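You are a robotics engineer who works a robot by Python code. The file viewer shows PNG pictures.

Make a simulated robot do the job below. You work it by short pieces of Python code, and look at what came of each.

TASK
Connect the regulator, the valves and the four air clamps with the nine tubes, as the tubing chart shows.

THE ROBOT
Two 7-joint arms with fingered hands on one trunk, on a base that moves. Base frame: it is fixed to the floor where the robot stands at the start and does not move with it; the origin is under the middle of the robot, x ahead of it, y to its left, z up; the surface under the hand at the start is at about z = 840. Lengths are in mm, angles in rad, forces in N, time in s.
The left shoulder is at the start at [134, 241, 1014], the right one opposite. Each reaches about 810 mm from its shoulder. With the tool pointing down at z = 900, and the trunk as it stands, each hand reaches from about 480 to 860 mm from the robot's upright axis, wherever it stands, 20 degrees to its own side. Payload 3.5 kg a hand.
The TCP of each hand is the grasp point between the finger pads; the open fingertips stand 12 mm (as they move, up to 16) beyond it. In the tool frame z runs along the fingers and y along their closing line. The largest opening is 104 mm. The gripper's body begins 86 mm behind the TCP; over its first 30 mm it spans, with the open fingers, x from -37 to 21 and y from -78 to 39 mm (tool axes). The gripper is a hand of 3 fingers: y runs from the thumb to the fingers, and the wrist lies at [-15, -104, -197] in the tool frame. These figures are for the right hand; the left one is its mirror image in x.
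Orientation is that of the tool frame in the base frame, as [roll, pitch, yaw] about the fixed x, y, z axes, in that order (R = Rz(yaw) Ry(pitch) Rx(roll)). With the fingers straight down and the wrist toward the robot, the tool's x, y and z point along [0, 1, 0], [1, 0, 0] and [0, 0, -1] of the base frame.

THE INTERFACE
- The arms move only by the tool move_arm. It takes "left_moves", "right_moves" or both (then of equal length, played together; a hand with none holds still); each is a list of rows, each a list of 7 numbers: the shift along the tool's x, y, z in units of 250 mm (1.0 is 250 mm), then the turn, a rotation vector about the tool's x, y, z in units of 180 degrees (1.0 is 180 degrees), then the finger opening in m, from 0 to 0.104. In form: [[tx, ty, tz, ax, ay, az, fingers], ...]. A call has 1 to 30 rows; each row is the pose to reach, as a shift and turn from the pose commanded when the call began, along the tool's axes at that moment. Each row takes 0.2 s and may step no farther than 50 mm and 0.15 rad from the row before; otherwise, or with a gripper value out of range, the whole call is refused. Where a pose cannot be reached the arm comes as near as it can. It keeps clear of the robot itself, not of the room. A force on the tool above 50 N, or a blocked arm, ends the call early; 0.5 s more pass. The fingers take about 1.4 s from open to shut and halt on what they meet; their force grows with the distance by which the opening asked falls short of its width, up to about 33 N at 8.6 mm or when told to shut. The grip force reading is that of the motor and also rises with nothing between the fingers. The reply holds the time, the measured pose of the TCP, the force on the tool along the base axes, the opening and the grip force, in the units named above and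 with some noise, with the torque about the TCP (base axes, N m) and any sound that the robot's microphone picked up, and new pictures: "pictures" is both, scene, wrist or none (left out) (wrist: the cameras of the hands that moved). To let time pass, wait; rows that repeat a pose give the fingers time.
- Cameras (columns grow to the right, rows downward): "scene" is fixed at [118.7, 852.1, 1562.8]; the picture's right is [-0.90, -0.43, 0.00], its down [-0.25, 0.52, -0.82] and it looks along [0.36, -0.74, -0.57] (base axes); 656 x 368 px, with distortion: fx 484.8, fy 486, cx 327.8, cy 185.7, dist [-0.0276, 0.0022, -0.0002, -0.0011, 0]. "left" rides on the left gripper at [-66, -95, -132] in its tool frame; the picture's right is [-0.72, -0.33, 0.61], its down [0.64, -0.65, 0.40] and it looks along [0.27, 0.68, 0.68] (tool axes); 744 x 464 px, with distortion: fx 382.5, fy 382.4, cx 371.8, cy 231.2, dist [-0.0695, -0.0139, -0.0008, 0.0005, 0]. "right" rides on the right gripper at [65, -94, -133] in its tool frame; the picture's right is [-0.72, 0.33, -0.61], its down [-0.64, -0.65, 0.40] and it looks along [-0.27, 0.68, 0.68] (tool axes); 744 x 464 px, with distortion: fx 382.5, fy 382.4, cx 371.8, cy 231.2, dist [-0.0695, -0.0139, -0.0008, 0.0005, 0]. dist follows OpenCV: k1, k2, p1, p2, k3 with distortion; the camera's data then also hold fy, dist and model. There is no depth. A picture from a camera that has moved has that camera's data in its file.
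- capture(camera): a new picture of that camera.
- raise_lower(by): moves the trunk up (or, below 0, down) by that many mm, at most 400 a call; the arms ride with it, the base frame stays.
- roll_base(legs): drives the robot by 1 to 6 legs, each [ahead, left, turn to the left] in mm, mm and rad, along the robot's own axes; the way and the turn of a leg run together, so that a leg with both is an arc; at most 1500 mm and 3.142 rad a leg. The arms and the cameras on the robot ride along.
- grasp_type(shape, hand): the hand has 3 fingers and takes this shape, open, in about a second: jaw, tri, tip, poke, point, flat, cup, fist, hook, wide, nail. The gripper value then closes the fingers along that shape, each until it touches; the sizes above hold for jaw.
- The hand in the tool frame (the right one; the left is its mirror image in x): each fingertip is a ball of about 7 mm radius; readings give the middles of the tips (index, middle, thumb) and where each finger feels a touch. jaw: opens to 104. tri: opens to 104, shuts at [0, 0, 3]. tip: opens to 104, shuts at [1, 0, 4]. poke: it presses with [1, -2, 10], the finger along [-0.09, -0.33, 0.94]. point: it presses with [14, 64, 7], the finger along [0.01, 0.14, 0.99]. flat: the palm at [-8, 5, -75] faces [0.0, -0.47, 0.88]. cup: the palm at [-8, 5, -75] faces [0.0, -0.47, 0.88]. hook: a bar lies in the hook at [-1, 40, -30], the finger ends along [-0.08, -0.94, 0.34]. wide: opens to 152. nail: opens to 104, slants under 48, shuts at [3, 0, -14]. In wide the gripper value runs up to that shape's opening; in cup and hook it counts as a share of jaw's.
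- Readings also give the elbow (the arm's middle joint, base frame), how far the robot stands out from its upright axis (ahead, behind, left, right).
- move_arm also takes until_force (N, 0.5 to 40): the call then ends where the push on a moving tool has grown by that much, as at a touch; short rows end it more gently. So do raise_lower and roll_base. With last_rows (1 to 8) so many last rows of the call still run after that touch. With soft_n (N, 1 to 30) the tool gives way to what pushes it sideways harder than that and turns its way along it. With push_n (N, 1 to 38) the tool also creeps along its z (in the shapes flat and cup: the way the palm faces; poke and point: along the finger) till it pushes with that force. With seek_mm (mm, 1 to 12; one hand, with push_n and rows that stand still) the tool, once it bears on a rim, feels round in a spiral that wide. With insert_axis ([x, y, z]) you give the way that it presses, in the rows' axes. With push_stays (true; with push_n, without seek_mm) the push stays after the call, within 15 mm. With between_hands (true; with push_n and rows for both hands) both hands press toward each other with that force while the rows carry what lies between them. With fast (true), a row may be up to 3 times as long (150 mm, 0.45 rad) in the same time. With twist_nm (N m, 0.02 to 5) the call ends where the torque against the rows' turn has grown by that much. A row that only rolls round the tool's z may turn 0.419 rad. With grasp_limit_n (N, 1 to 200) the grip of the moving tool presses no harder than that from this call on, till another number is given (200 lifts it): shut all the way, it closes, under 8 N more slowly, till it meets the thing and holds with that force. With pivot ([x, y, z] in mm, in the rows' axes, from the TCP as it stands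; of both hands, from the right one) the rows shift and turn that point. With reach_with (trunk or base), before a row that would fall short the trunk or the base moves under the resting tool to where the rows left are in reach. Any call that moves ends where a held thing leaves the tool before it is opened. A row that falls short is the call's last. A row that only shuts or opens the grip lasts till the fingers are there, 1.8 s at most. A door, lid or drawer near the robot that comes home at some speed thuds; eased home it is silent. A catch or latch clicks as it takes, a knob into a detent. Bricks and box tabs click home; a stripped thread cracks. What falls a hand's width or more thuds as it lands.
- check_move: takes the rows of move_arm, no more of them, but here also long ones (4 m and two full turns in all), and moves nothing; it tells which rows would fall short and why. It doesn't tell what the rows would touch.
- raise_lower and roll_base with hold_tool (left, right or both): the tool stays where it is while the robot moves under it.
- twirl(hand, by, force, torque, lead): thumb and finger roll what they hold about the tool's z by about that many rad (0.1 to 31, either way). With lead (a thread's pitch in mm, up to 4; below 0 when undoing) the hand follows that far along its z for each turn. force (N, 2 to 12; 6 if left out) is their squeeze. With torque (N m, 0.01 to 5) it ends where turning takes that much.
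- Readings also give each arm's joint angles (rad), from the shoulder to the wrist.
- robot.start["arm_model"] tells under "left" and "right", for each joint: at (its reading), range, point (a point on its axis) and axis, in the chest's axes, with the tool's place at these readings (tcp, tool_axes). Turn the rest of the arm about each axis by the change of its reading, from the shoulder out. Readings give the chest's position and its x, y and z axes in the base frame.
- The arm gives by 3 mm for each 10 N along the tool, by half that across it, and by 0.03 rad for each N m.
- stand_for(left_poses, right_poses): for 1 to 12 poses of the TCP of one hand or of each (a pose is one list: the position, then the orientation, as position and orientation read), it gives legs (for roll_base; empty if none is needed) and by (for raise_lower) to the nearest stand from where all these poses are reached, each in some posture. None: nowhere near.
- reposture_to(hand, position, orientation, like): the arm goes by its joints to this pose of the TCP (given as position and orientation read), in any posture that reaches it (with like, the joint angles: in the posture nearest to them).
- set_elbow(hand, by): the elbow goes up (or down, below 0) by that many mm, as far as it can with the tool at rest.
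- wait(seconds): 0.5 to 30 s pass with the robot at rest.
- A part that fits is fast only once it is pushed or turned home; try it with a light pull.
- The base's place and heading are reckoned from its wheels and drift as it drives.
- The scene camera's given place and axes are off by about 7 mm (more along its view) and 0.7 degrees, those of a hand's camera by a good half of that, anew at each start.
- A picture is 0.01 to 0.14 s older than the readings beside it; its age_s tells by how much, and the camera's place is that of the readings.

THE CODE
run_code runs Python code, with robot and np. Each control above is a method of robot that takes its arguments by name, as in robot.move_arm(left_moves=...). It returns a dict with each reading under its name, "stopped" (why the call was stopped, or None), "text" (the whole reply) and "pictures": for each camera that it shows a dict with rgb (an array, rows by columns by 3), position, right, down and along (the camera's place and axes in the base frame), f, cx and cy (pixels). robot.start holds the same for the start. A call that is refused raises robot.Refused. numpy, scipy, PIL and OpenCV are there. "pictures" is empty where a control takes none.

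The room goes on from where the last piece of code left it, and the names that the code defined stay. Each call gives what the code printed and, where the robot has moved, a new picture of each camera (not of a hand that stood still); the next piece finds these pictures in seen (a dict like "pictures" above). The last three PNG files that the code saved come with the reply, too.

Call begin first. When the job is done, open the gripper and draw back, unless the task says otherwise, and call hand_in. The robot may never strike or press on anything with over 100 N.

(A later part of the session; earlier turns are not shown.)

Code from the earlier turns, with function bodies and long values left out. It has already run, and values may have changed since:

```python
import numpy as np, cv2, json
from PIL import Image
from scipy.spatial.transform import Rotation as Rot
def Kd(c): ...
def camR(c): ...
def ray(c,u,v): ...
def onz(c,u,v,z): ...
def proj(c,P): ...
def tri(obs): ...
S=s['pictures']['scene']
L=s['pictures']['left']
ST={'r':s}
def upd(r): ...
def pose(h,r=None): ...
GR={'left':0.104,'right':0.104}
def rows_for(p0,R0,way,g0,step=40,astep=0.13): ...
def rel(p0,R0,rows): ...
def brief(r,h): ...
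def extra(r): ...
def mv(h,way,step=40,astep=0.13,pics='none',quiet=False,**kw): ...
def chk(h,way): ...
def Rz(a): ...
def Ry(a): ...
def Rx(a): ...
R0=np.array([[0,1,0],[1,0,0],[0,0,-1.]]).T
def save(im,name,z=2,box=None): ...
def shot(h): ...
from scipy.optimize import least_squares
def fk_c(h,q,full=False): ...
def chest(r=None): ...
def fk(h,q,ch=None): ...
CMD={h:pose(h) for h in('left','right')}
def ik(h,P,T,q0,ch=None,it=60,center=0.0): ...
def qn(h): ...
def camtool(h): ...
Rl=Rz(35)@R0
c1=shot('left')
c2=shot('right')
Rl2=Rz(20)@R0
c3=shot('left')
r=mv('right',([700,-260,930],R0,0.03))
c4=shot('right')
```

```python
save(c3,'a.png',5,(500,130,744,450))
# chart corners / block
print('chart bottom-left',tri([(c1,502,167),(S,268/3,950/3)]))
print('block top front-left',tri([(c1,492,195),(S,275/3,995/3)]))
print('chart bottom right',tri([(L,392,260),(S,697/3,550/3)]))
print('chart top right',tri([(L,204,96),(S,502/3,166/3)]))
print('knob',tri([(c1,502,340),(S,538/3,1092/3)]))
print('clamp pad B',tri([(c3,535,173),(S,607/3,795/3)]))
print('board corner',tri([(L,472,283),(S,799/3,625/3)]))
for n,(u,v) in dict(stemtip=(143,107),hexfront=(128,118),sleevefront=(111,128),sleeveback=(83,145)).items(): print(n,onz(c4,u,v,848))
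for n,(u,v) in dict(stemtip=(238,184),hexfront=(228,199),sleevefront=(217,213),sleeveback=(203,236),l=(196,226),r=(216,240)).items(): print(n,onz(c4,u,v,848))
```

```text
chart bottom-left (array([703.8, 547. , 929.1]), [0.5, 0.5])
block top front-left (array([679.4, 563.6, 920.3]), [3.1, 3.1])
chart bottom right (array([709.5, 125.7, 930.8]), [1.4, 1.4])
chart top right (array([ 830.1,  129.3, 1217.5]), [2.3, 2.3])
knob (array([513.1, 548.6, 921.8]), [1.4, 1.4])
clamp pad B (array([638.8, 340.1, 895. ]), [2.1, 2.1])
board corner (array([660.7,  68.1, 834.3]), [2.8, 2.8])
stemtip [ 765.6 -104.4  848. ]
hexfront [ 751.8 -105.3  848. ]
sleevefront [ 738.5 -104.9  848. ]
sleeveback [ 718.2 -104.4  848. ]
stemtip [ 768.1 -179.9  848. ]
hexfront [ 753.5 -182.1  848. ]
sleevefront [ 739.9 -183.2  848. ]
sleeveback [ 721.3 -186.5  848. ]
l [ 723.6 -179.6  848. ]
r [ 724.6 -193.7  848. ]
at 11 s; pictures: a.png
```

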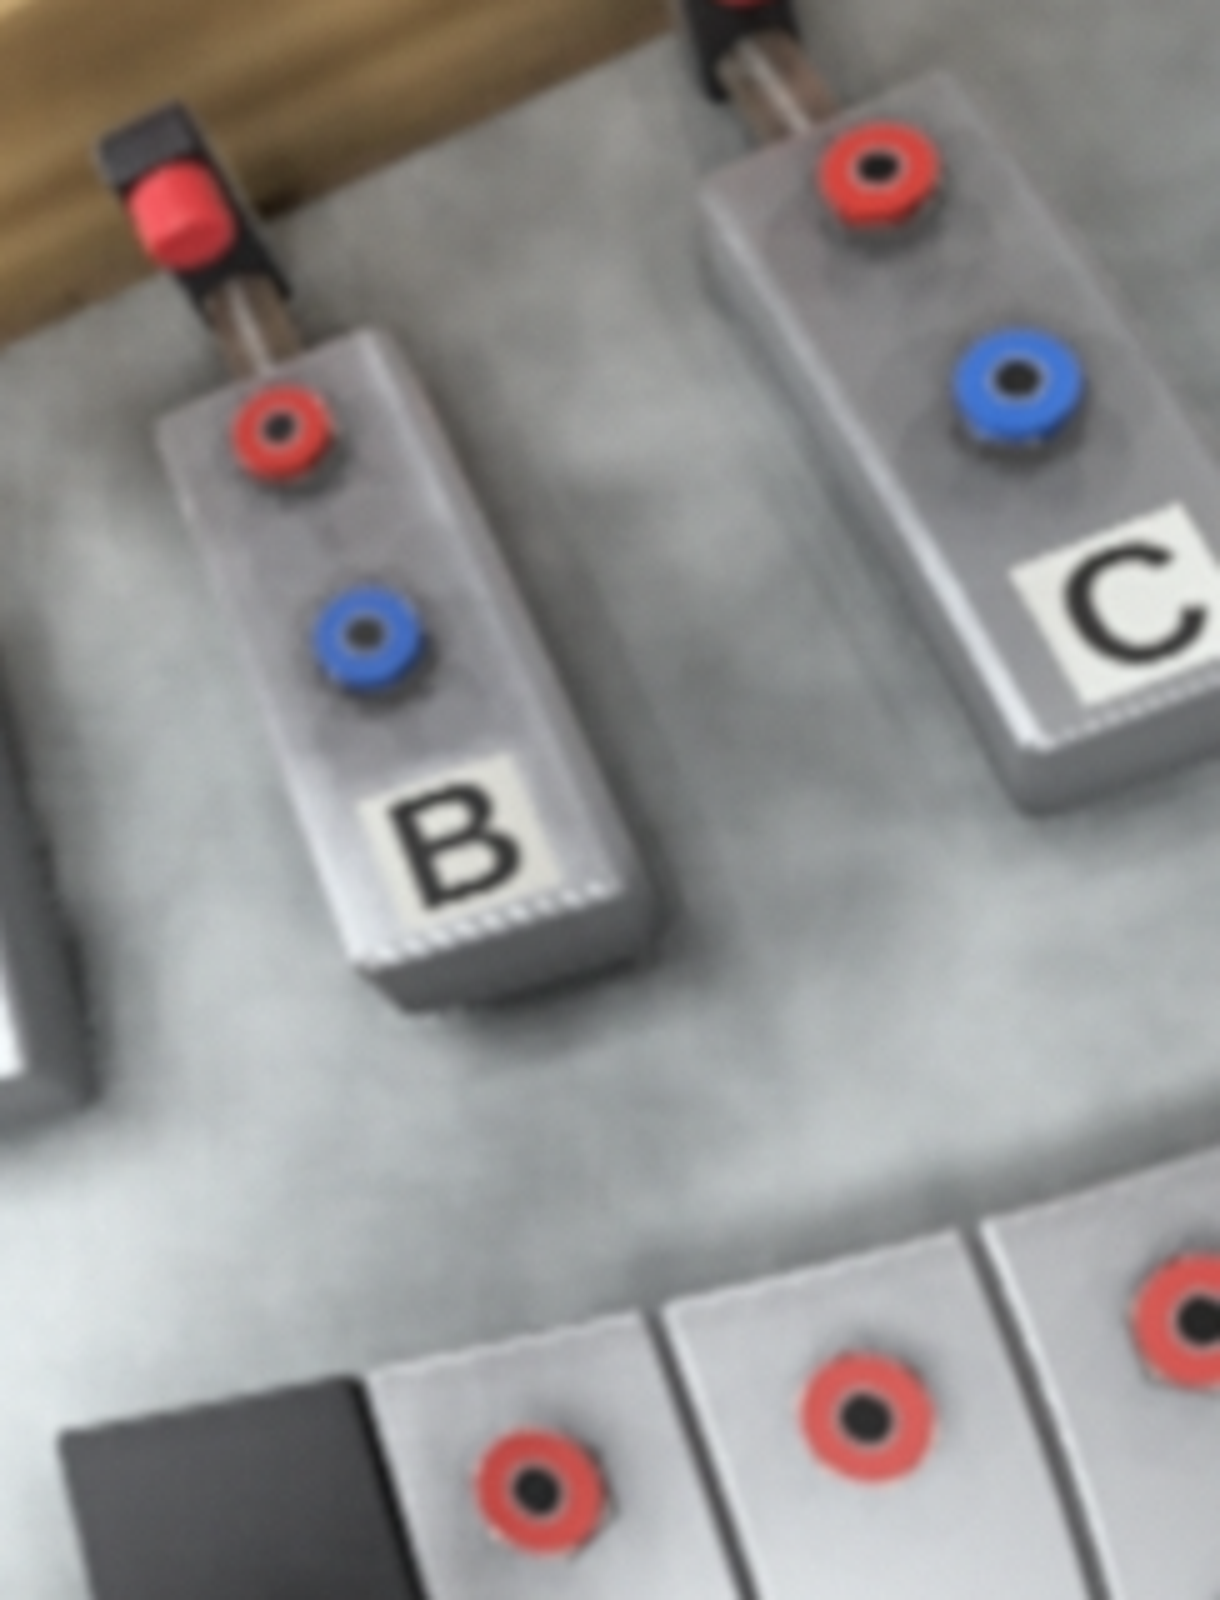

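```python
PORT=dict(Ar=(586,445),Ab=(540,444),Br=(588,340),Bb=(543,339),Cr=(591,235),Cb=(546,234),Dr=(593,130),Db=(548,129),IN=(382,403),r1=(405,354),b1=(360,352),r2=(406,308),b2=(361,307),r3=(408,263),b3=(363,261),r4=(409,218),b4=(364,217),OUT=(459,550))
PORT={k:np.array([*v,883.]) for k,v in PORT.items()}
def pcol(n): return 'y' if n in('IN','OUT') else ('r' if 'r' in n else 'b')
def cmask(im,col):
    f=im.astype(np.float32);R,G,B=f[...,0],f[...,1],f[...,2]
    if col=='r': return (R>1.65*G)&(R>1.55*B)&(R>70)&(G<1.35*B+8)
    if col=='b': return (B>1.45*R)&(B>1.25*G)&(B>60)
    if col=='y': return (G>1.7*B)&(G>0.72*R)&(R>110)&(R>1.8*B)
from scipy import ndimage as ndi
def find_hole(c,P,col,tol=9):
    q=(P-c['position'])@camR(c)
    if q[2]<50 or abs(q[0]/q[2])>1.1 or abs(q[1]/q[2])>0.7: return None
    u,v=proj(c,P)[0];sc=c['f']/q[2];w=int((tol+14)*sc)
    H,W=c['rgb'].shape[:2]
    if not(3<u<W-3 and 3<v<H-3): return None
    x0,y0=max(0,int(u)-w),max(0,int(v)-w);im=c['rgb'][y0:int(v)+w,x0:int(u)+w]
    m=cmask(im,col);holes=ndi.binary_fill_holes(m)&~m;lab,n=ndi.label(holes);best=None
    for i in range(1,n+1):
        hm=lab==i;a=hm.sum()/sc**2
        if not 12<a<120: continue
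        g=im.astype(float).max(2);hm=ndi.binary_dilation(hm)
        ring=np.median(g[ndi.binary_dilation(hm,iterations=1)&m]);lo=g[hm].min()
        if lo>0.6*ring: continue
        wt=np.clip((0.75*ring+0.25*lo-g)/(0.5*(ring-lo)),0,1)*hm
        cy,cx=ndi.center_of_mass(wt);d=np.hypot(cx+x0-u,cy+y0-v)/sc
        if d<tol and(best is None or d<best[2]): best=(cx+x0,cy+y0,d)
    return best
def holes(c,tol=9,names=None):
    o={}
    for n,P in PORT.items():
        if names and n not in names: continue
        b=find_hole(c,P,pcol(n),tol)
        if b: o[n]=b
    return o
print({k:np.round(v,1) for k,v in holes(c3).items()})
def Rins(h,yaw,th=45):
    t=np.radians(th);a=np.radians(yaw);d=np.array([np.cos(a),np.sin(a),0]);up=np.array([0,0,1.])
    z=np.sin(t)*d-np.cos(t)*up;x=(np.cos(t)*d+np.sin(t)*up)*(1 if h=='right' else -1)
    return np.array([x,np.cross(z,x),z]).T
def reach(h,way,q=None,ch=None):
    q=qn(h) if q is None else q
    for w in way:
        q,e,a,m,el=ik(h,w[0],w[1],q,ch,center=0.3)
        print(np.round(w[0]),'err',round(e),round(a,2),'margin',round(m,2),'q',np.round(q,2).tolist(),'elbow',np.round(el))
    return q
VL=[([480,400,1000],Rins('left',-90,30)),([470,360,980],Rins('left',-60,45)),([470,300,990],Rins('left',-110,45)),([520,330,1000],Rins('left',-30,35)),([480,470,990],Rins('left',-75,20)),([560,300,1000],Rz(10)@R0),([430,250,1000],Rins('left',-80,50)),([540,250,970],Rins('left',-90,40))]
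reach('left',VL)
```

```text
{'Ar': array([457.1, 256.6,   3.6]), 'Ab': array([465.9, 295.4,   2.8]), 'Br': array([555.4, 215.1,   4.6]), 'Bb': array([572.6, 256.3,   3.1]), 'Cr': array([675.2, 163. ,   8.7]), 'Cb': array([703. , 205.3,   8.2]), 'r1': array([606.9, 427.7,   3.4]), 'r2': array([672.8, 413.3,   3.4])}
[ 480  400 1000] err 0 0.0 margin 0.71 q [1.53, 1.59, -1.41, 1.8, 1.94, -0.8, 0.24] elbow [  98.  543. 1173.]
[470 360 980] err 0 0.0 margin 0.29 q [1.21, 1.74, -1.35, 2.22, 0.84, -0.41, 1.77] elbow [  58.  543. 1189.]
[470 300 990] err 0 0.0 margin 0.73 q [0.74, 1.29, -0.56, 1.71, 2.13, -1.03, 0.0] elbow [ 148.  527. 1105.]
[ 520  330 1000] err 0 0.0 margin 0.22 q [0.9, 1.16, -0.71, 2.29, 0.56, -1.59, 2.11] elbow [ 184.  510. 1087.]
[480 470 990] err 0 0.0 margin 0.68 q [0.67, 1.71, -0.63, 1.83, 1.65, -0.71, 0.56] elbow [  81.  542. 1207.]
[ 560  300 1000] err 0 0.0 margin 0.57 q [1.47, 1.01, -1.16, 1.9, 0.96, -1.44, 1.0] elbow [ 254.  482. 1138.]
[ 430  250 1000] err 0 0.0 margin 0.16 q [0.93, 1.68, -1.06, 2.35, 1.16, -0.3, 1.41] elbow [  77.  544. 1190.]
[540 250 970] err 0 0.0 margin 0.66 q [0.97, 1.18, -0.84, 1.85, 1.49, -0.76, 0.73] elbow [ 185.  512. 1095.]
at 11 s; pictures: none, as the robot has not moved
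```

```python
r=upd(robot.grasp_type(shape='tip',hand='left'))
CL=[c1,c3]
for w in VL:
    t=chk('left',w)
    if not t.startswith('every'): print('skip',t); continue
    r=mv('left',[(w[0],w[1],0.016),(w[0],w[1],0.016)]); c=shot('left'); CL.append(c)
    print(list(holes(c,11).keys()), r['left_joint angles'], r['chest position'])
def montage(ims,name,cols=2,z=1):
    ims=[i['rgb'] if isinstance(i,dict) else i for i in ims]
    H=max(i.shape[0] for i in ims);W=max(i.shape[1] for i in ims);rows=-(-len(ims)//cols)
    M=np.zeros((rows*H,cols*W,3),np.uint8)
    for k,i in enumerate(ims): M[k//cols*H:k//cols*H+i.shape[0],k%cols*W:k%cols*W+i.shape[1]]=i
    save(M,name,z)
montage(CL[2:],'a.png')
```

```text
t14 left p[ 480.4  400.2 1004. ] F[ 0.6 -0.7 -0.1] w20.1 g13.0 stop:None
['Br', 'Bb', 'r2', 'r3'] [1.812, 1.595, -1.677, 1.806, 1.932, -0.813, 0.236] [54.5, 0.9, 1176.1]
t16 left p[469.4 360.9 982.8] F[-0.5  0.7 -0.1] w16.0 g0.1 stop:None
['Br', 'Bb'] [1.754, 1.749, -1.819, 2.229, 0.951, -0.489, 1.607] [56.9, -0.2, 1170.6]
t18 left p[471.  299.6 991.9] F[-0.1  0.6  0.4] w16.0 g0.0 stop:None
[] [1.688, 1.41, -1.679, 1.723, 2.433, -0.85, -0.176] [57.4, 0.0, 1170.1]
t21 left p[ 522.8  331.6 1001.6] F[ 0.3 -0.9  0.1] w16.0 g0.1 stop:None
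['Br', 'Cr'] [1.794, 1.288, -1.707, 2.293, 0.674, -1.398, 2.374] [55.6, 0.9, 1173.2]
t23 left p[478.8 469.  992.7] F[ 0.6 -0.4  0.2] w16.0 g0.2 stop:None
['Ar', 'Ab', 'Br', 'Bb'] [1.806, 1.665, -1.62, 1.848, 1.555, -0.871, 0.564] [58.2, 0.9, 1167.8]
t24 left p[ 562.9  301.5 1003.4] F[ 0.2 -0.3 -0.4] w16.0 g0.2 stop:None
['Cr', 'Cb', 'Dr'] [1.92, 1.037, -1.709, 1.89, 1.093, -1.25, 1.126] [56.6, 0.2, 1172.0]
t26 left p[ 431.7  250.5 1003.1] F[-0.2 -0.5  0. ] w16.0 g0.1 stop:None
['r4'] [1.648, 1.681, -1.707, 2.363, 1.237, -0.382, 1.312] [56.7, -0.3, 1171.9]
t27 left p[541.4 248.6 974. ] F[-0.4  0.3  0.2] w16.0 g0.1 stop:None
['Br', 'Bb', 'Cb'] [1.648, 1.262, -1.663, 1.862, 1.658, -0.515, 0.749] [54.8, 0.5, 1174.5]
at 27 s; pictures: scene, left, a.png
```

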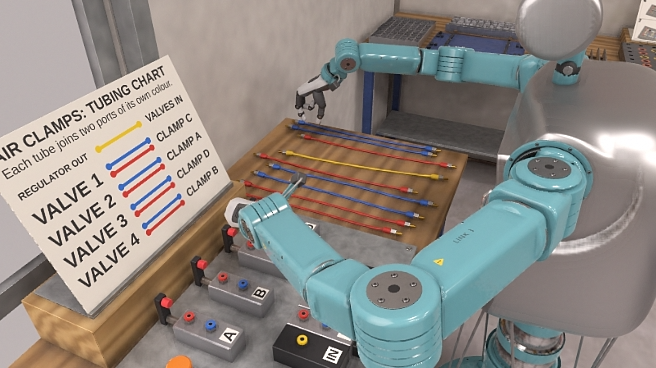

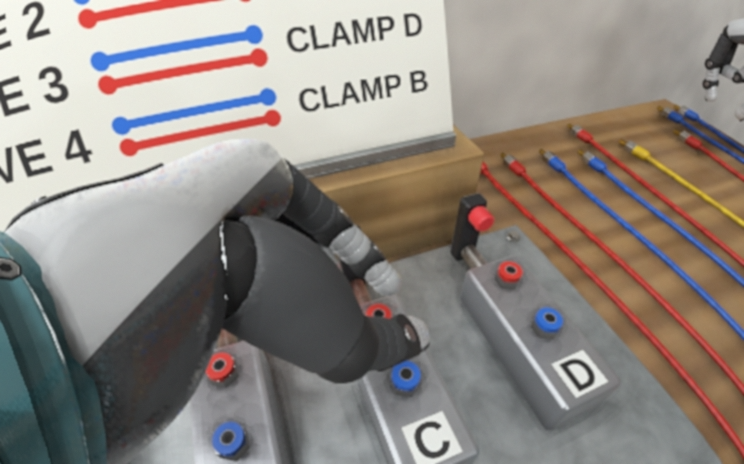

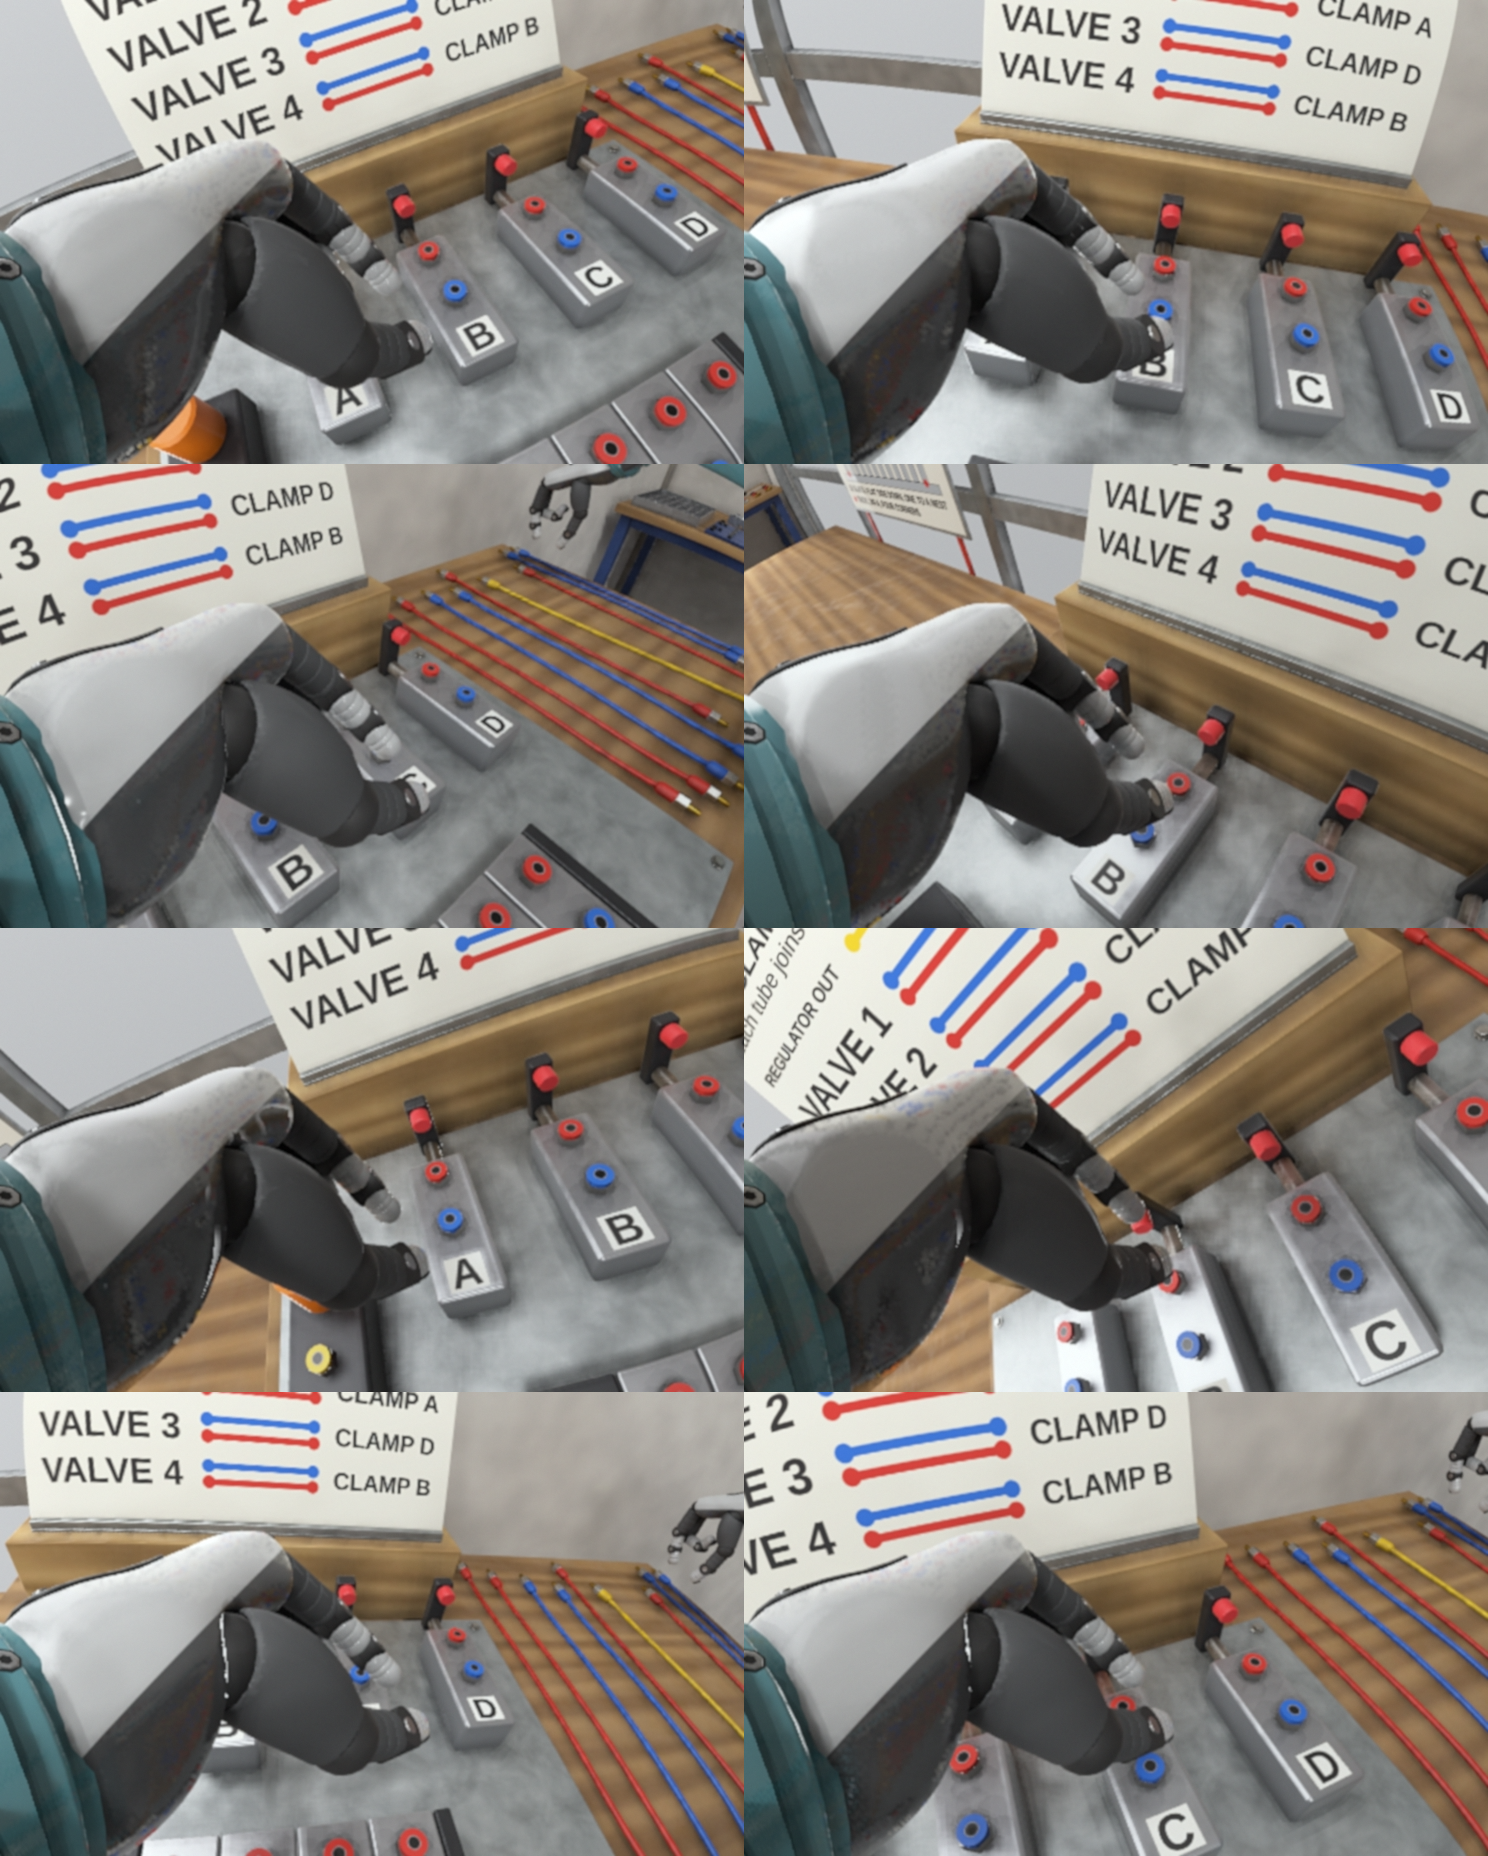

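```python
import copy
CAL={'left':np.zeros(6),'right':np.zeros(6),'scene':np.zeros(6)}
def fix(c,h,x=None):
    x=CAL[h] if x is None else x
    R=camR(c);R2=R@Rot.from_rotvec(x[3:]/100).as_matrix();d=dict(c)
    d['position']=np.array(c['position'])+R@x[:3];d['right'],d['down'],d['along']=R2.T
    return d
def bundle(sets,tol=20,useports=True):
    obs=[]
    for h,cs in sets.items():
        for i,c in enumerate(cs):
            for n,b in holes(fix(c,h),tol).items(): obs.append((h,i,n,b[0],b[1]))
    names=sorted({o[2] for o in obs});hs=list(sets)
    keys=[(h,i) for h in hs for i in range(len(sets[h]))]
    def un(x):
        cal={h:x[6*k:6*k+6] for k,h in enumerate(hs)};o=6*len(hs)
        P={n:x[o+3*k:o+3*k+3] for k,n in enumerate(names)};o+=3*len(names)
        D={kk:x[o+6*k:o+6*k+6] for k,kk in enumerate(keys)}
        return cal,P,D
    def f(x):
        cal,P,D=un(x);cs={kk:fix(sets[kk[0]][kk[1]],kk[0],cal[kk[0]]+D[kk]) for kk in keys}
        r=[(proj(cs[(h,i)],P[n])[0]-(u,v))/0.35 for h,i,n,u,v in obs]
        zs=np.array([P[n][2] for n in names])
        return np.r_[np.concatenate(r),np.concatenate([cal[h]/np.array([5,5,5,1,1,1]) for h in hs]),np.concatenate([D[kk]/np.array([.5,.5,.5,.15,.15,.15])*(30 if kk[0]=='scene' else 1) for kk in keys]),(zs-np.median(zs))/4]
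    x0=np.r_[np.concatenate([CAL[h] for h in hs]),np.concatenate([PORT[n] for n in names]),np.zeros(6*len(keys))]
    so=least_squares(f,x0,loss='soft_l1',f_scale=2);cal,P,D=un(so.x)
    res=f(so.x)[:2*len(obs)].reshape(-1,2)*0.35
    print('n',len(obs),'rms',round(float(np.sqrt((res**2).mean())),2),'bad',[(o[:3],np.round(e,1)) for o,e in zip(obs,res) if np.abs(e).max()>1.2])
    for h in hs: print(h,np.round(cal[h],2).tolist())
    for n in names: print(n,P[n],sum(o[2]==n for o in obs))
    print({k:np.round(v,2).tolist() for k,v in D.items()})
    return cal,P
cal,P=bundle({'left':CL})
```

```text
n 39 rms 0.08 bad []
left [-3.95, -2.1, -2.06, -0.87, -0.83, 0.51]
Ab [531.9 447.7 903.1] 3
Ar [576.8 449.1 903. ] 3
Bb [535.2 342.6 902.2] 5
Br [580.4 343.9 902. ] 6
Cb [538.4 237.1 901.7] 5
Cr [583.6 238.5 901.5] 6
Db [541.4 131.6 901.6] 1
Dr [586.1 133.6 902.4] 2
r1 [398.  358.8 901.6] 1
r2 [399.3 313.4 901.6] 2
r3 [400.6 267.7 900.6] 2
r4 [402.  220.4 897.9] 3
{('left', 0): [-0.14, -0.13, 0.12, 0.05, -0.06, -0.02], ('left', 1): [-0.29, 0.93, 0.32, -0.2, -0.17, 0.24], ('left', 2): [0.4, 0.07, -0.55, -0.07, 0.13, -0.1], ('left', 3): [0.38, -1.33, -0.03, 0.28, 0.1, -0.06], ('left', 4): [-0.78, 0.25, 0.09, -0.04, -0.14, 0.1], ('left', 5): [-0.35, 0.47, -0.13, -0.1, -0.06, 0.09], ('left', 6): [0.18, 0.03, -0.09, -0.01, 0.05, -0.09], ('left', 7): [0.33, -1.07, -0.02, 0.15, 0.06, -0.11], ('left', 8): [0.06, -0.31, 0.18, 0.08, 0.01, -0.01], ('left', 9): [0.04, 0.56, 0.05, -0.11, 0.04, 0.02]}
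at 27 s; pictures: none, as the robot has not moved
```

```python
CAL.update(cal)
for n in PORT: PORT[n]=PORT[n]+np.array([-7.5,4,19])
PORT.update(P);PORT['r4']=np.array([402,222.5,901.6])
for k in '1234': PORT['b'+k]=PORT['r'+k]+[-45,-1.3,0]
def look(h,w=0.6):
    upd(robot.wait(seconds=w)); return shot(h)
VL2=[([400,380,985],Rins('left',-100,30)),([420,470,990],Rins('left',-110,25)),([430,560,1000],Rins('left',-90,30)),([480,560,1010],Rins('left',-120,20))]
for w in VL2:
    t=chk('left',w)
    if not t.startswith('every'): print('skip',t); continue
    r=mv('left',w); c=look('left'); CL.append(c)
    print(list(holes(fix(c,'left'),11).keys()), ST['r']['left_position'], r['chest position'])
r=mv('left',([480,620,1100],Rins('left',-90,40)))
montage(CL[10:],'a.png')
VR=[([600,-100,1050],Rins('right',70,30)),([500,60,1010],Rins('right',90,30)),([520,150,990],Rins('right',80,45)),([520,220,990],Rins('right',110,40)),([440,200,995],Rins('right',110,25)),([420,250,995],Rins('right',100,35)),([560,200,1000],Rins('right',60,25)),([520,300,1000],Rins('right',90,45)),([540,100,990],Rins('right',120,35))]
reach('right',VR)
```

```text
t29 left p[401.3 381.2 988.9] F[0.1 0.3 0.3] w16.0 g0.1 stop:None
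['IN', 'r1', 'b1', 'r2', 'b2', 'r3', 'b3', 'r4', 'b4'] [401.4, 381.2, 988.7] [58.4, -0.8, 1165.1]
t30 left p[420.1 468.3 992.2] F[-0.6  0.2 -0.3] w16.0 g0.0 stop:None
['IN', 'r1', 'b1', 'r2', 'b2', 'r3', 'b3', 'r4', 'OUT'] [420.3, 468.4, 992.0] [58.1, -0.9, 1165.1]
t32 left p[ 431.8  557.6 1002.6] F[-0.4  0.5 -0.8] w16.0 g0.0 stop:None
['Ar', 'IN', 'r1'] [431.9, 557.5, 1002.6] [58.2, -0.6, 1165.1]
t34 left p[ 481.4  559.6 1011.9] F[0.  0.6 0.7] w16.0 g0.0 stop:None
['Ar', 'Ab', 'IN', 'r1', 'r2', 'OUT'] [480.9, 559.9, 1012.0] [58.6, -0.9, 1165.0]
  ! 61.7 0.36 None ['left hand out of reach, approached as far as the arm can: row 3 (row 3: the arm is stretched; short by 20.0 mm and 0.105 rad)', "left joints allow a turn about the tool's z of: [0.0, 0.0]"]
t36 left p[ 480.7  583.8 1050.1] F[0.2 0.3 0.3] w16.0 g0.1 stop:None
[ 600 -100 1050] err 0 0.0 margin 0.64 q [1.57, 0.65, -1.19, 1.85, 0.89, -1.36, 1.66] elbow [ 332. -403. 1132.]
[ 500   60 1010] err 0 0.0 margin 0.54 q [1.55, 0.37, -1.33, 1.97, 0.81, -1.33, 1.75] elbow [ 366. -324. 1115.]
[520 150 990] err 0 0.0 margin 0.48 q [1.2, 0.08, -1.16, 1.78, 0.34, -1.33, 1.87] elbow [ 345. -237. 1019.]
[520 220 990] err 0 0.0 margin 0.37 q [1.45, -0.03, -1.3, 1.34, 0.98, -0.88, 1.26] elbow [ 369. -203. 1087.]
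[440 200 995] err 0 0.0 margin 0.38 q [1.62, -0.02, -1.44, 1.67, 0.89, -1.2, 1.55] elbow [ 378. -204. 1132.]
[420 250 995] err 0 0.0 margin 0.25 q [1.5, -0.15, -1.42, 1.65, 0.65, -1.26, 1.84] elbow [ 365. -166. 1099.]
[ 560  200 1000] err 0 0.0 margin 0.02 q [1.71, -0.38, -1.5, 1.03, 0.76, -1.51, 2.08] elbow [ 348. -102. 1159.]
[ 520  300 1000] err 0 0.0 margin 0.09 q [1.48, -0.31, -1.38, 1.16, 0.57, -0.98, 1.86] elbow [ 349. -120. 1098.]
[540 100 990] err 0 0.0 margin 0.68 q [1.49, 0.28, -1.28, 1.46, 1.36, -0.9, 0.8] elbow [ 369. -297. 1099.]
at 36 s; pictures: scene, left, a.png
```

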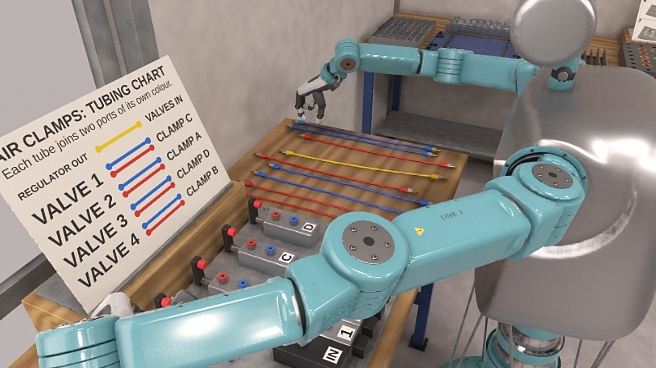

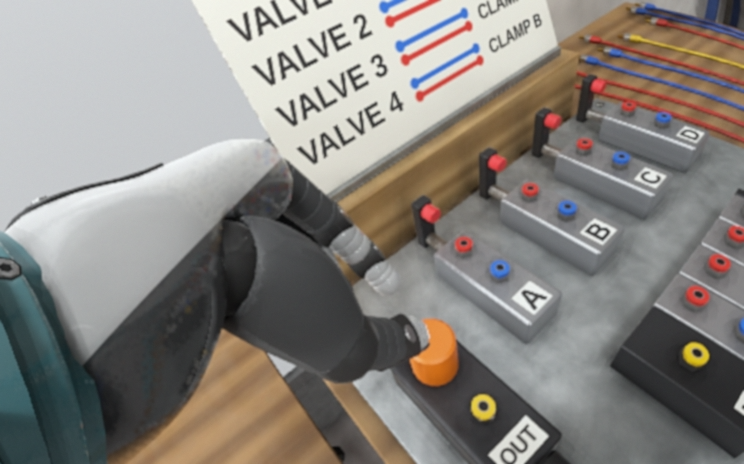

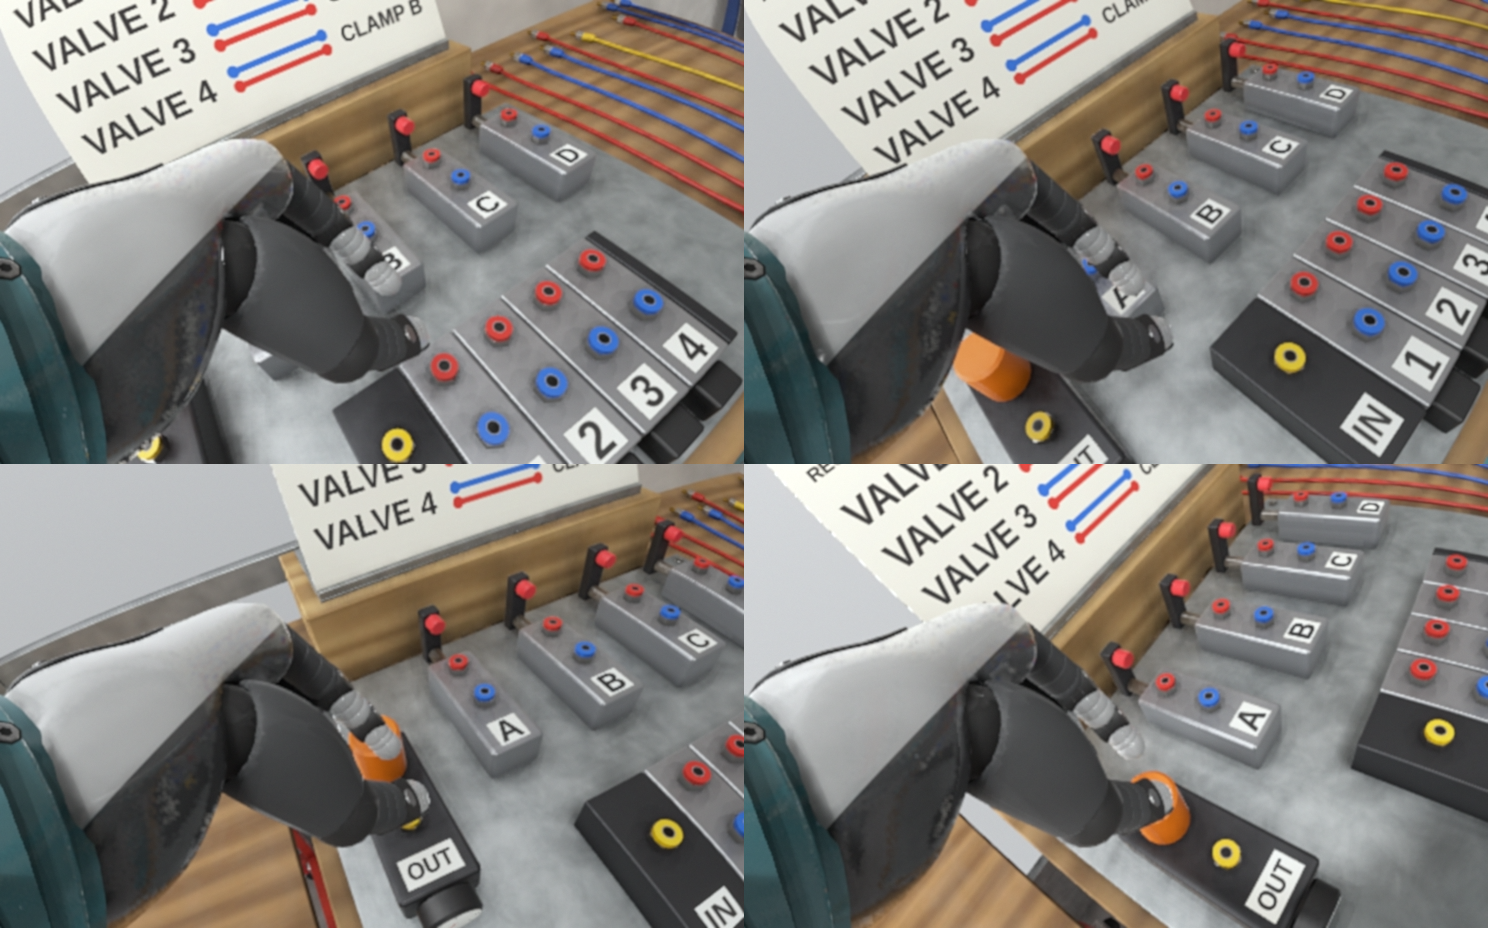

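```python
w=([560,600,1100],Rins('left',-20,40));print(chk('left',w))
r=mv('left',w)
CR=[]
r=mv('right',([680,-240,1020],R0,0.016))
for w in VR:
    t=chk('right',w)
    if not t.startswith('every'): print('skip',t[:200]); continue
    r=mv('right',w); c=look('right'); CR.append(c)
    print(list(holes(c,11).keys()), ST['r']['right_position'], r['chest position'])
montage(CR,'a.png')
```

```text
every row is in reach
left fingertips at the last pose, as now bent (base frame): [[567.0, 614.0, 1096.0], [523.0, 610.0, 1129.0], [556.0, 585.0, 1097.0]]
t39 left p[ 561.4  601.7 1101.4] F[-0.4 -0.5 -0.5] w16.0 g0.1 stop:None
t40 right p[ 682.1 -241.9 1018.6] F[-0.4 -0.9  0.2] w16.9 g0.1 stop:None
t41 right p[ 600.5 -100.9 1047.9] F[-0.2 -0.2  0.2] w16.6 g0.1 stop:None
[] [600.6, -101.0, 1047.8] [58.8, 0.7, 1165.1]
t43 right p[ 499.7   60.4 1012. ] F[ 0.2 -0.3 -0.6] w16.6 g0.0 stop:None
['Br', 'Cr', 'Cb', 'Dr', 'Db', 'r4'] [499.9, 60.4, 1012.0] [58.1, -0.5, 1165.5]
t45 right p[519.6 149.6 993.3] F[-0.5  0.2 -0.7] w16.6 g0.1 stop:None
['Br', 'Bb', 'Cr', 'Cb'] [519.4, 149.8, 993.2] [58.2, -0.7, 1165.0]
t47 right p[519.4 220.9 992.6] F[-0.5  0.5 -0.1] w16.6 g0.0 stop:None
['Br', 'Dr', 'Db', 'IN', 'r1', 'b1', 'r2'] [519.7, 220.6, 992.4] [58.0, -0.4, 1165.4]
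t49 right p[439.6 195.3 996.9] F[-0.4 -0.7  0.3] w16.6 g0.0 stop:None
['Ar', 'Ab', 'Br', 'Bb', 'r1', 'b1', 'r2', 'b2', 'b3', 'r4', 'b4'] [439.6, 195.6, 997.2] [58.8, 0.2, 1165.5]
t51 right p[418.8 248.6 997.1] F[-0.1  0.7 -0.4] w16.6 g0.1 stop:None
['Ab', 'Br', 'Bb', 'IN', 'r1', 'b1', 'b2', 'r3', 'r4'] [418.6, 248.9, 997.6] [59.7, -0.7, 1166.7]
t53 right p[ 560.8  200.1 1001.8] F[0.4 0.  0.3] w16.6 g0.1 stop:None
['Br', 'Cr', 'Cb', 'Db'] [560.7, 200.2, 1001.5] [59.6, -0.7, 1166.6]
t55 right p[ 520.   298.5 1002.2] F[ 0.6 -0.1  0. ] w16.6 g0.0 stop:None
['Ar', 'Bb', 'Cb'] [520.0, 298.5, 1002.2] [57.6, -0.4, 1166.9]
t58 right p[537.8 102.1 989.2] F[ 0.3 -0.3 -0.4] w16.6 g0.0 stop:None
['Cr', 'r1', 'r2', 'r3', 'r4'] [537.8, 102.0, 988.8] [58.0, -0.4, 1165.8]
at 59 s; pictures: scene, right, left
```

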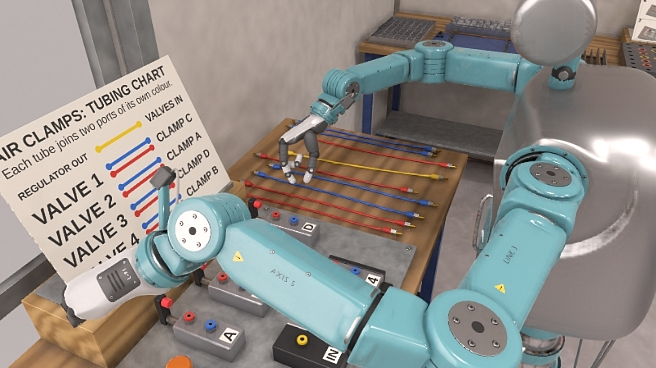

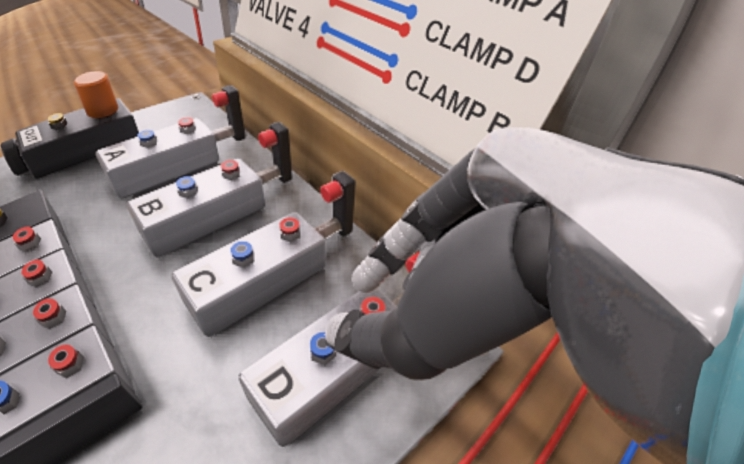

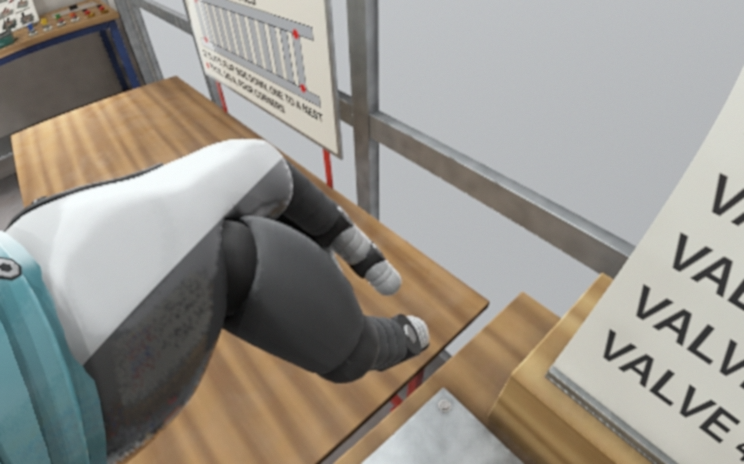

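```python
cal,P=bundle({'left':CL[2:],'right':CR[1:]},tol=14)
CAL.update(cal);PORT.update(P)
sp=dict(Ar=(567,948),Ab=(631,973),Br=(668,830),Bb=(729,851),Cr=(754,730),Cb=(811,746),Dr=(828,644),Db=(881,659),IN=(906,1018),r1=(910,942),b1=(981,966),r2=(943,888),b2=(1011,911),r3=(973,838),b3=(1039,859),r4=(1001,793),b4=(1065,813))
def f(x):
    c=fix(S,'scene',x)
    return np.r_[np.concatenate([(proj(c,PORT[n])[0]-((np.array(uv)+.5)/3-.5))/0.4 for n,uv in sp.items()]),x/np.array([10,10,15,1.2,1.2,1.2])]
so=least_squares(f,np.zeros(6));print(so.x,np.sqrt((so.fun[:-6]**2).mean())*.4);CAL['scene']=so.x
```

```text
n 105 rms 0.08 bad []
left [-5.81, -2.05, -2.68, -0.93, -0.13, 0.71]
right [2.42, 2.37, 1.03, 0.05, -0.24, 0.51]
Ab [530.9 447.7 904.3] 4
Ar [575.8 448.9 904.1] 5
Bb [533.5 342.8 903.8] 8
Br [578.4 343.9 903.8] 11
Cb [536.  238.  903.6] 8
Cr [580.9 239.1 903.6] 9
Db [538.6 133.1 903.3] 4
Dr [583.5 134.3 903.3] 4
IN [374.  408.8 904.1] 6
OUT [455.5 550.6 904.2] 2
b1 [352.2 358.3 904. ] 5
b2 [353.3 313.3 903.8] 4
b3 [354.4 268.3 903.7] 3
b4 [355.5 223.3 903.6] 2
r1 [397.2 359.4 903.9] 8
r2 [398.3 314.5 903.8] 7
r3 [399.4 269.5 903.7] 6
r4 [400.5 224.4 903.6] 9
{('left', 0): [0.77, 0.01, -0.1, -0.08, 0.12, -0.17], ('left', 1): [0.28, -1.42, 0.05, 0.3, 0.07, -0.05], ('left', 2): [-0.2, 0.31, -0.07, -0.07, -0.03, 0.05], ('left', 3): [-1.1, 0.5, 0.06, -0.09, -0.2, 0.13], ('left', 4): [0.19, -0.1, 0.02, 0.02, 0.02, -0.03], ('left', 5): [0.19, -0.18, -0.05, 0.05, 0.05, 0.01], ('left', 6): [-0.96, -0.6, 0.41, 0.17, -0.17, 0.07], ('left', 7): [0.34, 1.08, -0.45, -0.23, 0.07, -0.01], ('left', 8): [-0.09, -0.32, 0.08, 0.07, -0.02, -0.02], ('left', 9): [-0.16, 0.41, -0.08, -0.06, -0.01, 0.04], ('left', 10): [0.41, -0.34, 0.27, 0.04, 0.07, -0.09], ('left', 11): [-0.13, 0.38, -0.17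, -0.09, -0.0, 0.08], ('right', 0): [0.86, -0.03, 0.15, 0.03, 0.16, -0.08], ('right', 1): [-0.77, -0.25, -0.07, 0.04, -0.17, 0.04], ('right', 2): [0.03, -0.8, 0.7, 0.21, -0.02, -0.06], ('right', 3): [-0.05, 0.69, -0.38, -0.14, -0.01, -0.01], ('right', 4): [-0.32, 0.39, 0.1, -0.11, -0.03, 0.01], ('right', 5): [0.24, -0.25, 0.1, 0.02, 0.11, 0.12], ('right', 6): [-0.12, 0.04, -0.06, -0.01, -0.02, 0.02], ('right', 7): [0.19, 0.2, -0.46, -0.02, -0.02, -0.03]}
[ 2.2 -0.7 -9.3  0.7  0.7  0.9] 0.13731669824613144
at 59 s; pictures: none, as the robot has not moved
```

```python
def Rax(h,a,n,th=45):
    # a: plug's tip direction, n: direction the fingers come toward, square to the plug (pen grip)
    a=np.array(a,float);a/=np.linalg.norm(a);n=np.array(n,float);n=n-a*(a@n);n/=np.linalg.norm(n);t=np.radians(th)
    z=np.cos(t)*a+np.sin(t)*n;x=(-np.sin(t)*a+np.cos(t)*n)*(1 if h=='right' else -1)
    return np.array([x,np.cross(z,x),z]).T
print(np.abs(Rax('left',[0,0,-1],[0,-1,0],40)-Rins('left',-90,40)).max())
f2,f4=fix(c2,'right'),fix(c4,'right')
print('blue stem',tri([(f2,76.0+120,338/5),(f4,143,107)]))
print('yellow stem',tri([(f2,120+686/5,594/5),(f4,237,185)]))
print('yellow back',tri([(f2,120+590/5,722/5),(f4,203,236)]))
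print('red back',tri([(f2,120+574/5,428/5),(f4,201,134)]))
Rp=Rax('right',[1,0,0],[0,0,-1],45)
q=reach('right',[([600,0,1000],Rins('right',60,30)),([700,-140,950],Rp),([780,-140,855],Rp),([720,-290,855],Rp),([780,-370,855],Rp),([750,30,855],Rp)])
```

```text
6.123233995736765e-17
blue stem (array([ 777.5, -100.5,  832.9]), [0.0, 0.0])
yellow stem (array([ 769.2, -182. ,  844.7]), [0.5, 0.5])
yellow back (array([ 719.9, -189.1,  850.3]), [0.2, 0.2])
red back (array([ 781.3, -142.2,  846.9]), [0.1, 0.1])
[ 600    0 1000] err 0 0.0 margin 0.5 q [1.57, 0.32, -1.36, 1.71, 0.66, -1.5, 2.03] elbow [ 370. -308. 1119.]
[ 700 -140  950] err 0 0.0 margin 0.0 q [2.12, 0.38, -2.57, 1.3, 0.69, 0.26, 0.37] elbow [ 352. -338. 1247.]
[ 780 -140  855] err 24 0.01 margin 0.49 q [1.38, 0.24, -1.31, 0.52, -1.05, 0.63, 1.06] elbow [ 362. -286. 1066.]
[ 720 -290  855] err 0 0.0 margin 0.74 q [1.29, 0.63, -1.18, 0.78, -1.03, 0.78, 0.96] elbow [ 317. -397. 1061.]
[ 780 -370  855] err 68 0.04 margin 0.0 q [1.43, 0.37, -0.98, 0.03, -1.03, 1.13, 0.54] elbow [ 360. -327. 1092.]
[750  30 855] err 13 0.01 margin 0.05 q [1.42, -0.26, -1.14, 0.08, -1.29, 0.55, 1.1] elbow [ 353. -140. 1086.]
at 59 s; pictures: none, as the robot has not moved
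```

```python
def chest_at(z,bx=0,by=0,hd=0):
    t=(z-1020.6)/149;x=115.1+t*(55.4-115.1);tilt=18.72+t*(9.11-18.72)
    return np.array([bx,by,0])+Rz(hd)@np.array([x,0,z]),Rz(hd)@Ry(tilt)
QS={'right':[np.array(q) for q in([1.3,0.6,-1.2,1.2,-1.0,0.7,1.0],[1.55,0.4,-1.3,1.9,0.8,-1.3,1.7],[1.5,1.2,-1.3,1.8,1.6,-.7,.6])]}
QS['left']=QS['right']
def best(h,P,T,ch):
    o=[ik(h,P,T,q,ch,center=0.3) for q in QS[h]]
    o=[x for x in o if x[1]<1 and x[2]<0.01]
    return max(o,key=lambda x:x[3]) if o else None
def mg(h,P,T,ch):
    b=best(h,P,T,ch);return '  - ' if b is None else '%.2f'%b[3]
for z in(1020,1070,1120):
  for bx in (-50,0,40):
    ch=chest_at(z,bx,0)
    a=[mg('right',[790,y,848],Rp,ch) for y in(30,-140,-250,-370)]
    ch=chest_at(z,bx,300)
    b=[mg(h,PORT[n]+[0,0,25],Rins(h,yaw,45),ch) for h,n,yaw in[('right','Cr',90),('right','Db',90),('left','Br',-90),('left','Ar',-90),('left','r1',-70),('left','b1',-70),('right','r4',70),('right','b4',70),('right','r2',25),('right','b2',0),('left','r3',-25),('left','b3',0)]]
    print(z,bx,a,b)
```

```text
1020 -50 ['  - ', '0.44', '  - ', '  - '] ['0.66', '0.51', '0.66', '0.66', '  - ', '  - ', '  - ', '  - ', '  - ', '0.04', '  - ', '0.00']
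1020 0 ['0.50', '0.92', '0.94', '0.45'] ['0.44', '0.30', '0.44', '0.44', '  - ', '  - ', '  - ', '  - ', '  - ', '  - ', '  - ', '  - ']
1020 40 ['0.63', '1.05', '1.22', '0.93'] ['0.28', '0.15', '0.28', '0.28', '  - ', '  - ', '  - ', '  - ', '  - ', '  - ', '  - ', '  - ']
1070 -50 ['  - ', '  - ', '  - ', '  - '] ['0.75', '0.58', '0.74', '0.74', '  - ', '  - ', '  - ', '  - ', '  - ', '0.00', '  - ', '  - ']
1070 0 ['0.36', '0.81', '0.70', '  - '] ['0.52', '0.37', '0.51', '0.51', '  - ', '  - ', '  - ', '  - ', '  - ', '  - ', '  - ', '  - ']
1070 40 ['0.56', '0.98', '1.07', '0.70'] ['0.35', '0.21', '0.35', '0.34', '  - ', '  - ', '  - ', '  - ', '  - ', '  - ', '  - ', '  - ']
1120 -50 ['  - ', '  - ', '  - ', '  - '] ['0.87', '0.69', '0.86', '0.85', '  - ', '  - ', '  - ', '  - ', '0.00', '0.00', '0.00', '  - ']
1120 0 ['  - ', '0.41', '  - ', '  - '] ['0.63', '0.47', '0.62', '0.62', '  - ', '  - ', '  - ', '  - ', '0.00', '  - ', '0.00', '  - ']
1120 40 ['0.44', '0.87', '0.83', '  - '] ['0.45', '0.31', '0.45', '0.44', '  - ', '  - ', '  - ', '  - ', '0.00', '  - ', '0.00', '  - ']
at 59 s; pictures: none, as the robot has not moved
```

```python
for z in(1040,1120,1200):
  for bx in (-120,-170,-220):
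    ch=chest_at(z,bx,300)
    b=[mg(h,PORT[n]+[0,0,25],Rins(h,yaw,45),ch) for h,n,yaw in[('right','Cr',90),('right','Db',90),('left','Br',-90),('left','Ar',-90),('left','r1',-70),('left','b1',-70),('right','r4',70),('right','b4',70),('right','r2',25),('right','b2',10),('left','r3',-25),('left','b3',-10)]]
    print(z,bx,' '.join(b))
```

```text
1040 -120 0.99 0.86 0.95 1.04 0.07   -  0.07   -    -    -    -    - 
1040 -170 0.83 1.09 0.81 1.00 0.26 0.09 0.26 0.09   -    -    -    - 
1040 -220 0.56 0.97 0.56 0.61 0.46 0.28 0.46 0.28 0.00   -  0.03   - 
1120 -120 0.90 1.05 0.87 1.07 0.21 0.05 0.21 0.04 0.04 0.11 0.02 0.07
1120 -170 0.69 1.04 0.67 0.81 0.40 0.23 0.40 0.23 0.09 0.17 0.07 0.12
1120 -220   -  0.62   -    -  0.61 0.42 0.62 0.42 0.16 0.20 0.14 0.15
1200 -120 0.72 1.06 0.70 0.84 0.43 0.27 0.43 0.27 0.16 0.12 0.13 0.08
1200 -170   -  0.67   -    -  0.63 0.45 0.63 0.45 0.19 0.17 0.16 0.12
1200 -220   -    -    -    -  0.86 0.65 0.86 0.65 0.21 0.18 0.18 0.13
at 59 s; pictures: none, as the robot has not moved
```

```python
def sync():
    for h in CMD: CMD[h]=pose(h)
def go2(wl,wr,step=40,astep=0.13,quiet=False,**kw):
    # both hands together, one straight leg each
    n=1
    for h,w in(('left',wl),('right',wr)):
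        n=max(n,len(rows_for(*CMD[h],[w],GR[h],step,astep)))
    rows={}
    for h,w in(('left',wl),('right',wr)):
        p,R=CMD[h];rv=Rot.from_matrix(R.T@w[1]).as_rotvec();g=w[2] if len(w)>2 else GR[h]
        rows[h]=[(p+(np.array(w[0])-p)*i/n,R@Rot.from_rotvec(rv*i/n).as_matrix(),g) for i in range(1,n+1)]
    while rows['left']:
        ch={h:rows[h][:30] for h in rows};rows={h:rows[h][30:] for h in rows}
        r=upd(robot.move_arm(left_moves=rel(*CMD['left'],ch['left']),right_moves=rel(*CMD['right'],ch['right']),pictures='none',**kw));bad=False
        for h in ch:
            GR[h]=ch[h][-1][2];p,R=pose(h);err=np.linalg.norm(p-ch[h][-1][0]);ae=Rot.from_matrix(R.T@ch[h][-1][1]).magnitude()
            if r['stopped'] or err>8 or ae>0.06: CMD[h]=(p,R);bad=True;print('  !',h,round(err,1),round(ae,3),r['stopped'],extra(r))
            else: CMD[h]=ch[h][-1][:2]
        if bad: break
    if not quiet: print(brief(r,'left'));print(brief(r,'right'))
    return r
r=mv('right',[([600,-50,1080],Rins('right',70,30)),([680,-200,1100],Rz(20)@R0)])
r=mv('left',([600,400,1160],Rins('left',-60,40)))
r=upd(robot.raise_lower(by=-120));sync();print(r['chest position'],r['right_fingertips'],r['left_fingertips'])
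V=[([770,-175,910],R0),([760,-175,900],Rz(40)@R0),([740,-140,900],Rz(75)@R0)]
PV=[]
for w in V:
    t=chk('right',w)
    if not t.startswith('every'): print('skip',t[:200]); continue
    mv('right',w);PV.append(look('right'))
def crop(c,h,P,half=60):
    u,v=proj(fix(c,h),P)[0];return np.array(Image.fromarray(c['rgb']).crop((int(u)-half,int(v)-half,int(u)+half,int(v)+half)))
montage([crop(c,'right',[805,-142,848]) for c in PV],'a.png',3,4)
```

```text
t62 right p[ 679.4 -201.  1101. ] F[-0.1 -0.3 -0.6] w16.6 g0.1 stop:None
t64 left p[ 601.1  399.6 1162. ] F[0.  0.1 0.7] w16.0 g0.1 stop:None
[99.9, 0.0, 1055.4] [[1.3, 14.7, 3.9], [-9.2, -3.7, -47.2], [0.0, -16.3, 2.7]] [[0.1, 14.6, 4.1], [9.1, -4.3, -46.8], [0.0, -16.3, 2.7]]
t68 right p[ 771.4 -172.6  907.9] F[-0.1  0.4  0.1] w16.6 g0.1 stop:None
t70 right p[ 761.1 -175.5  899.2] F[-0.3  0.3 -0.3] w16.6 g0.1 stop:None
skip right hand would fall short: row 1 (row 1: the arm is stretched; short by 24.0 mm and 0.384 rad; the last pose is in reach with the trunk moved by -100.0 mm; with reach_with the robot looks for a plac
at 71 s; pictures: scene, right, left, a.png
```

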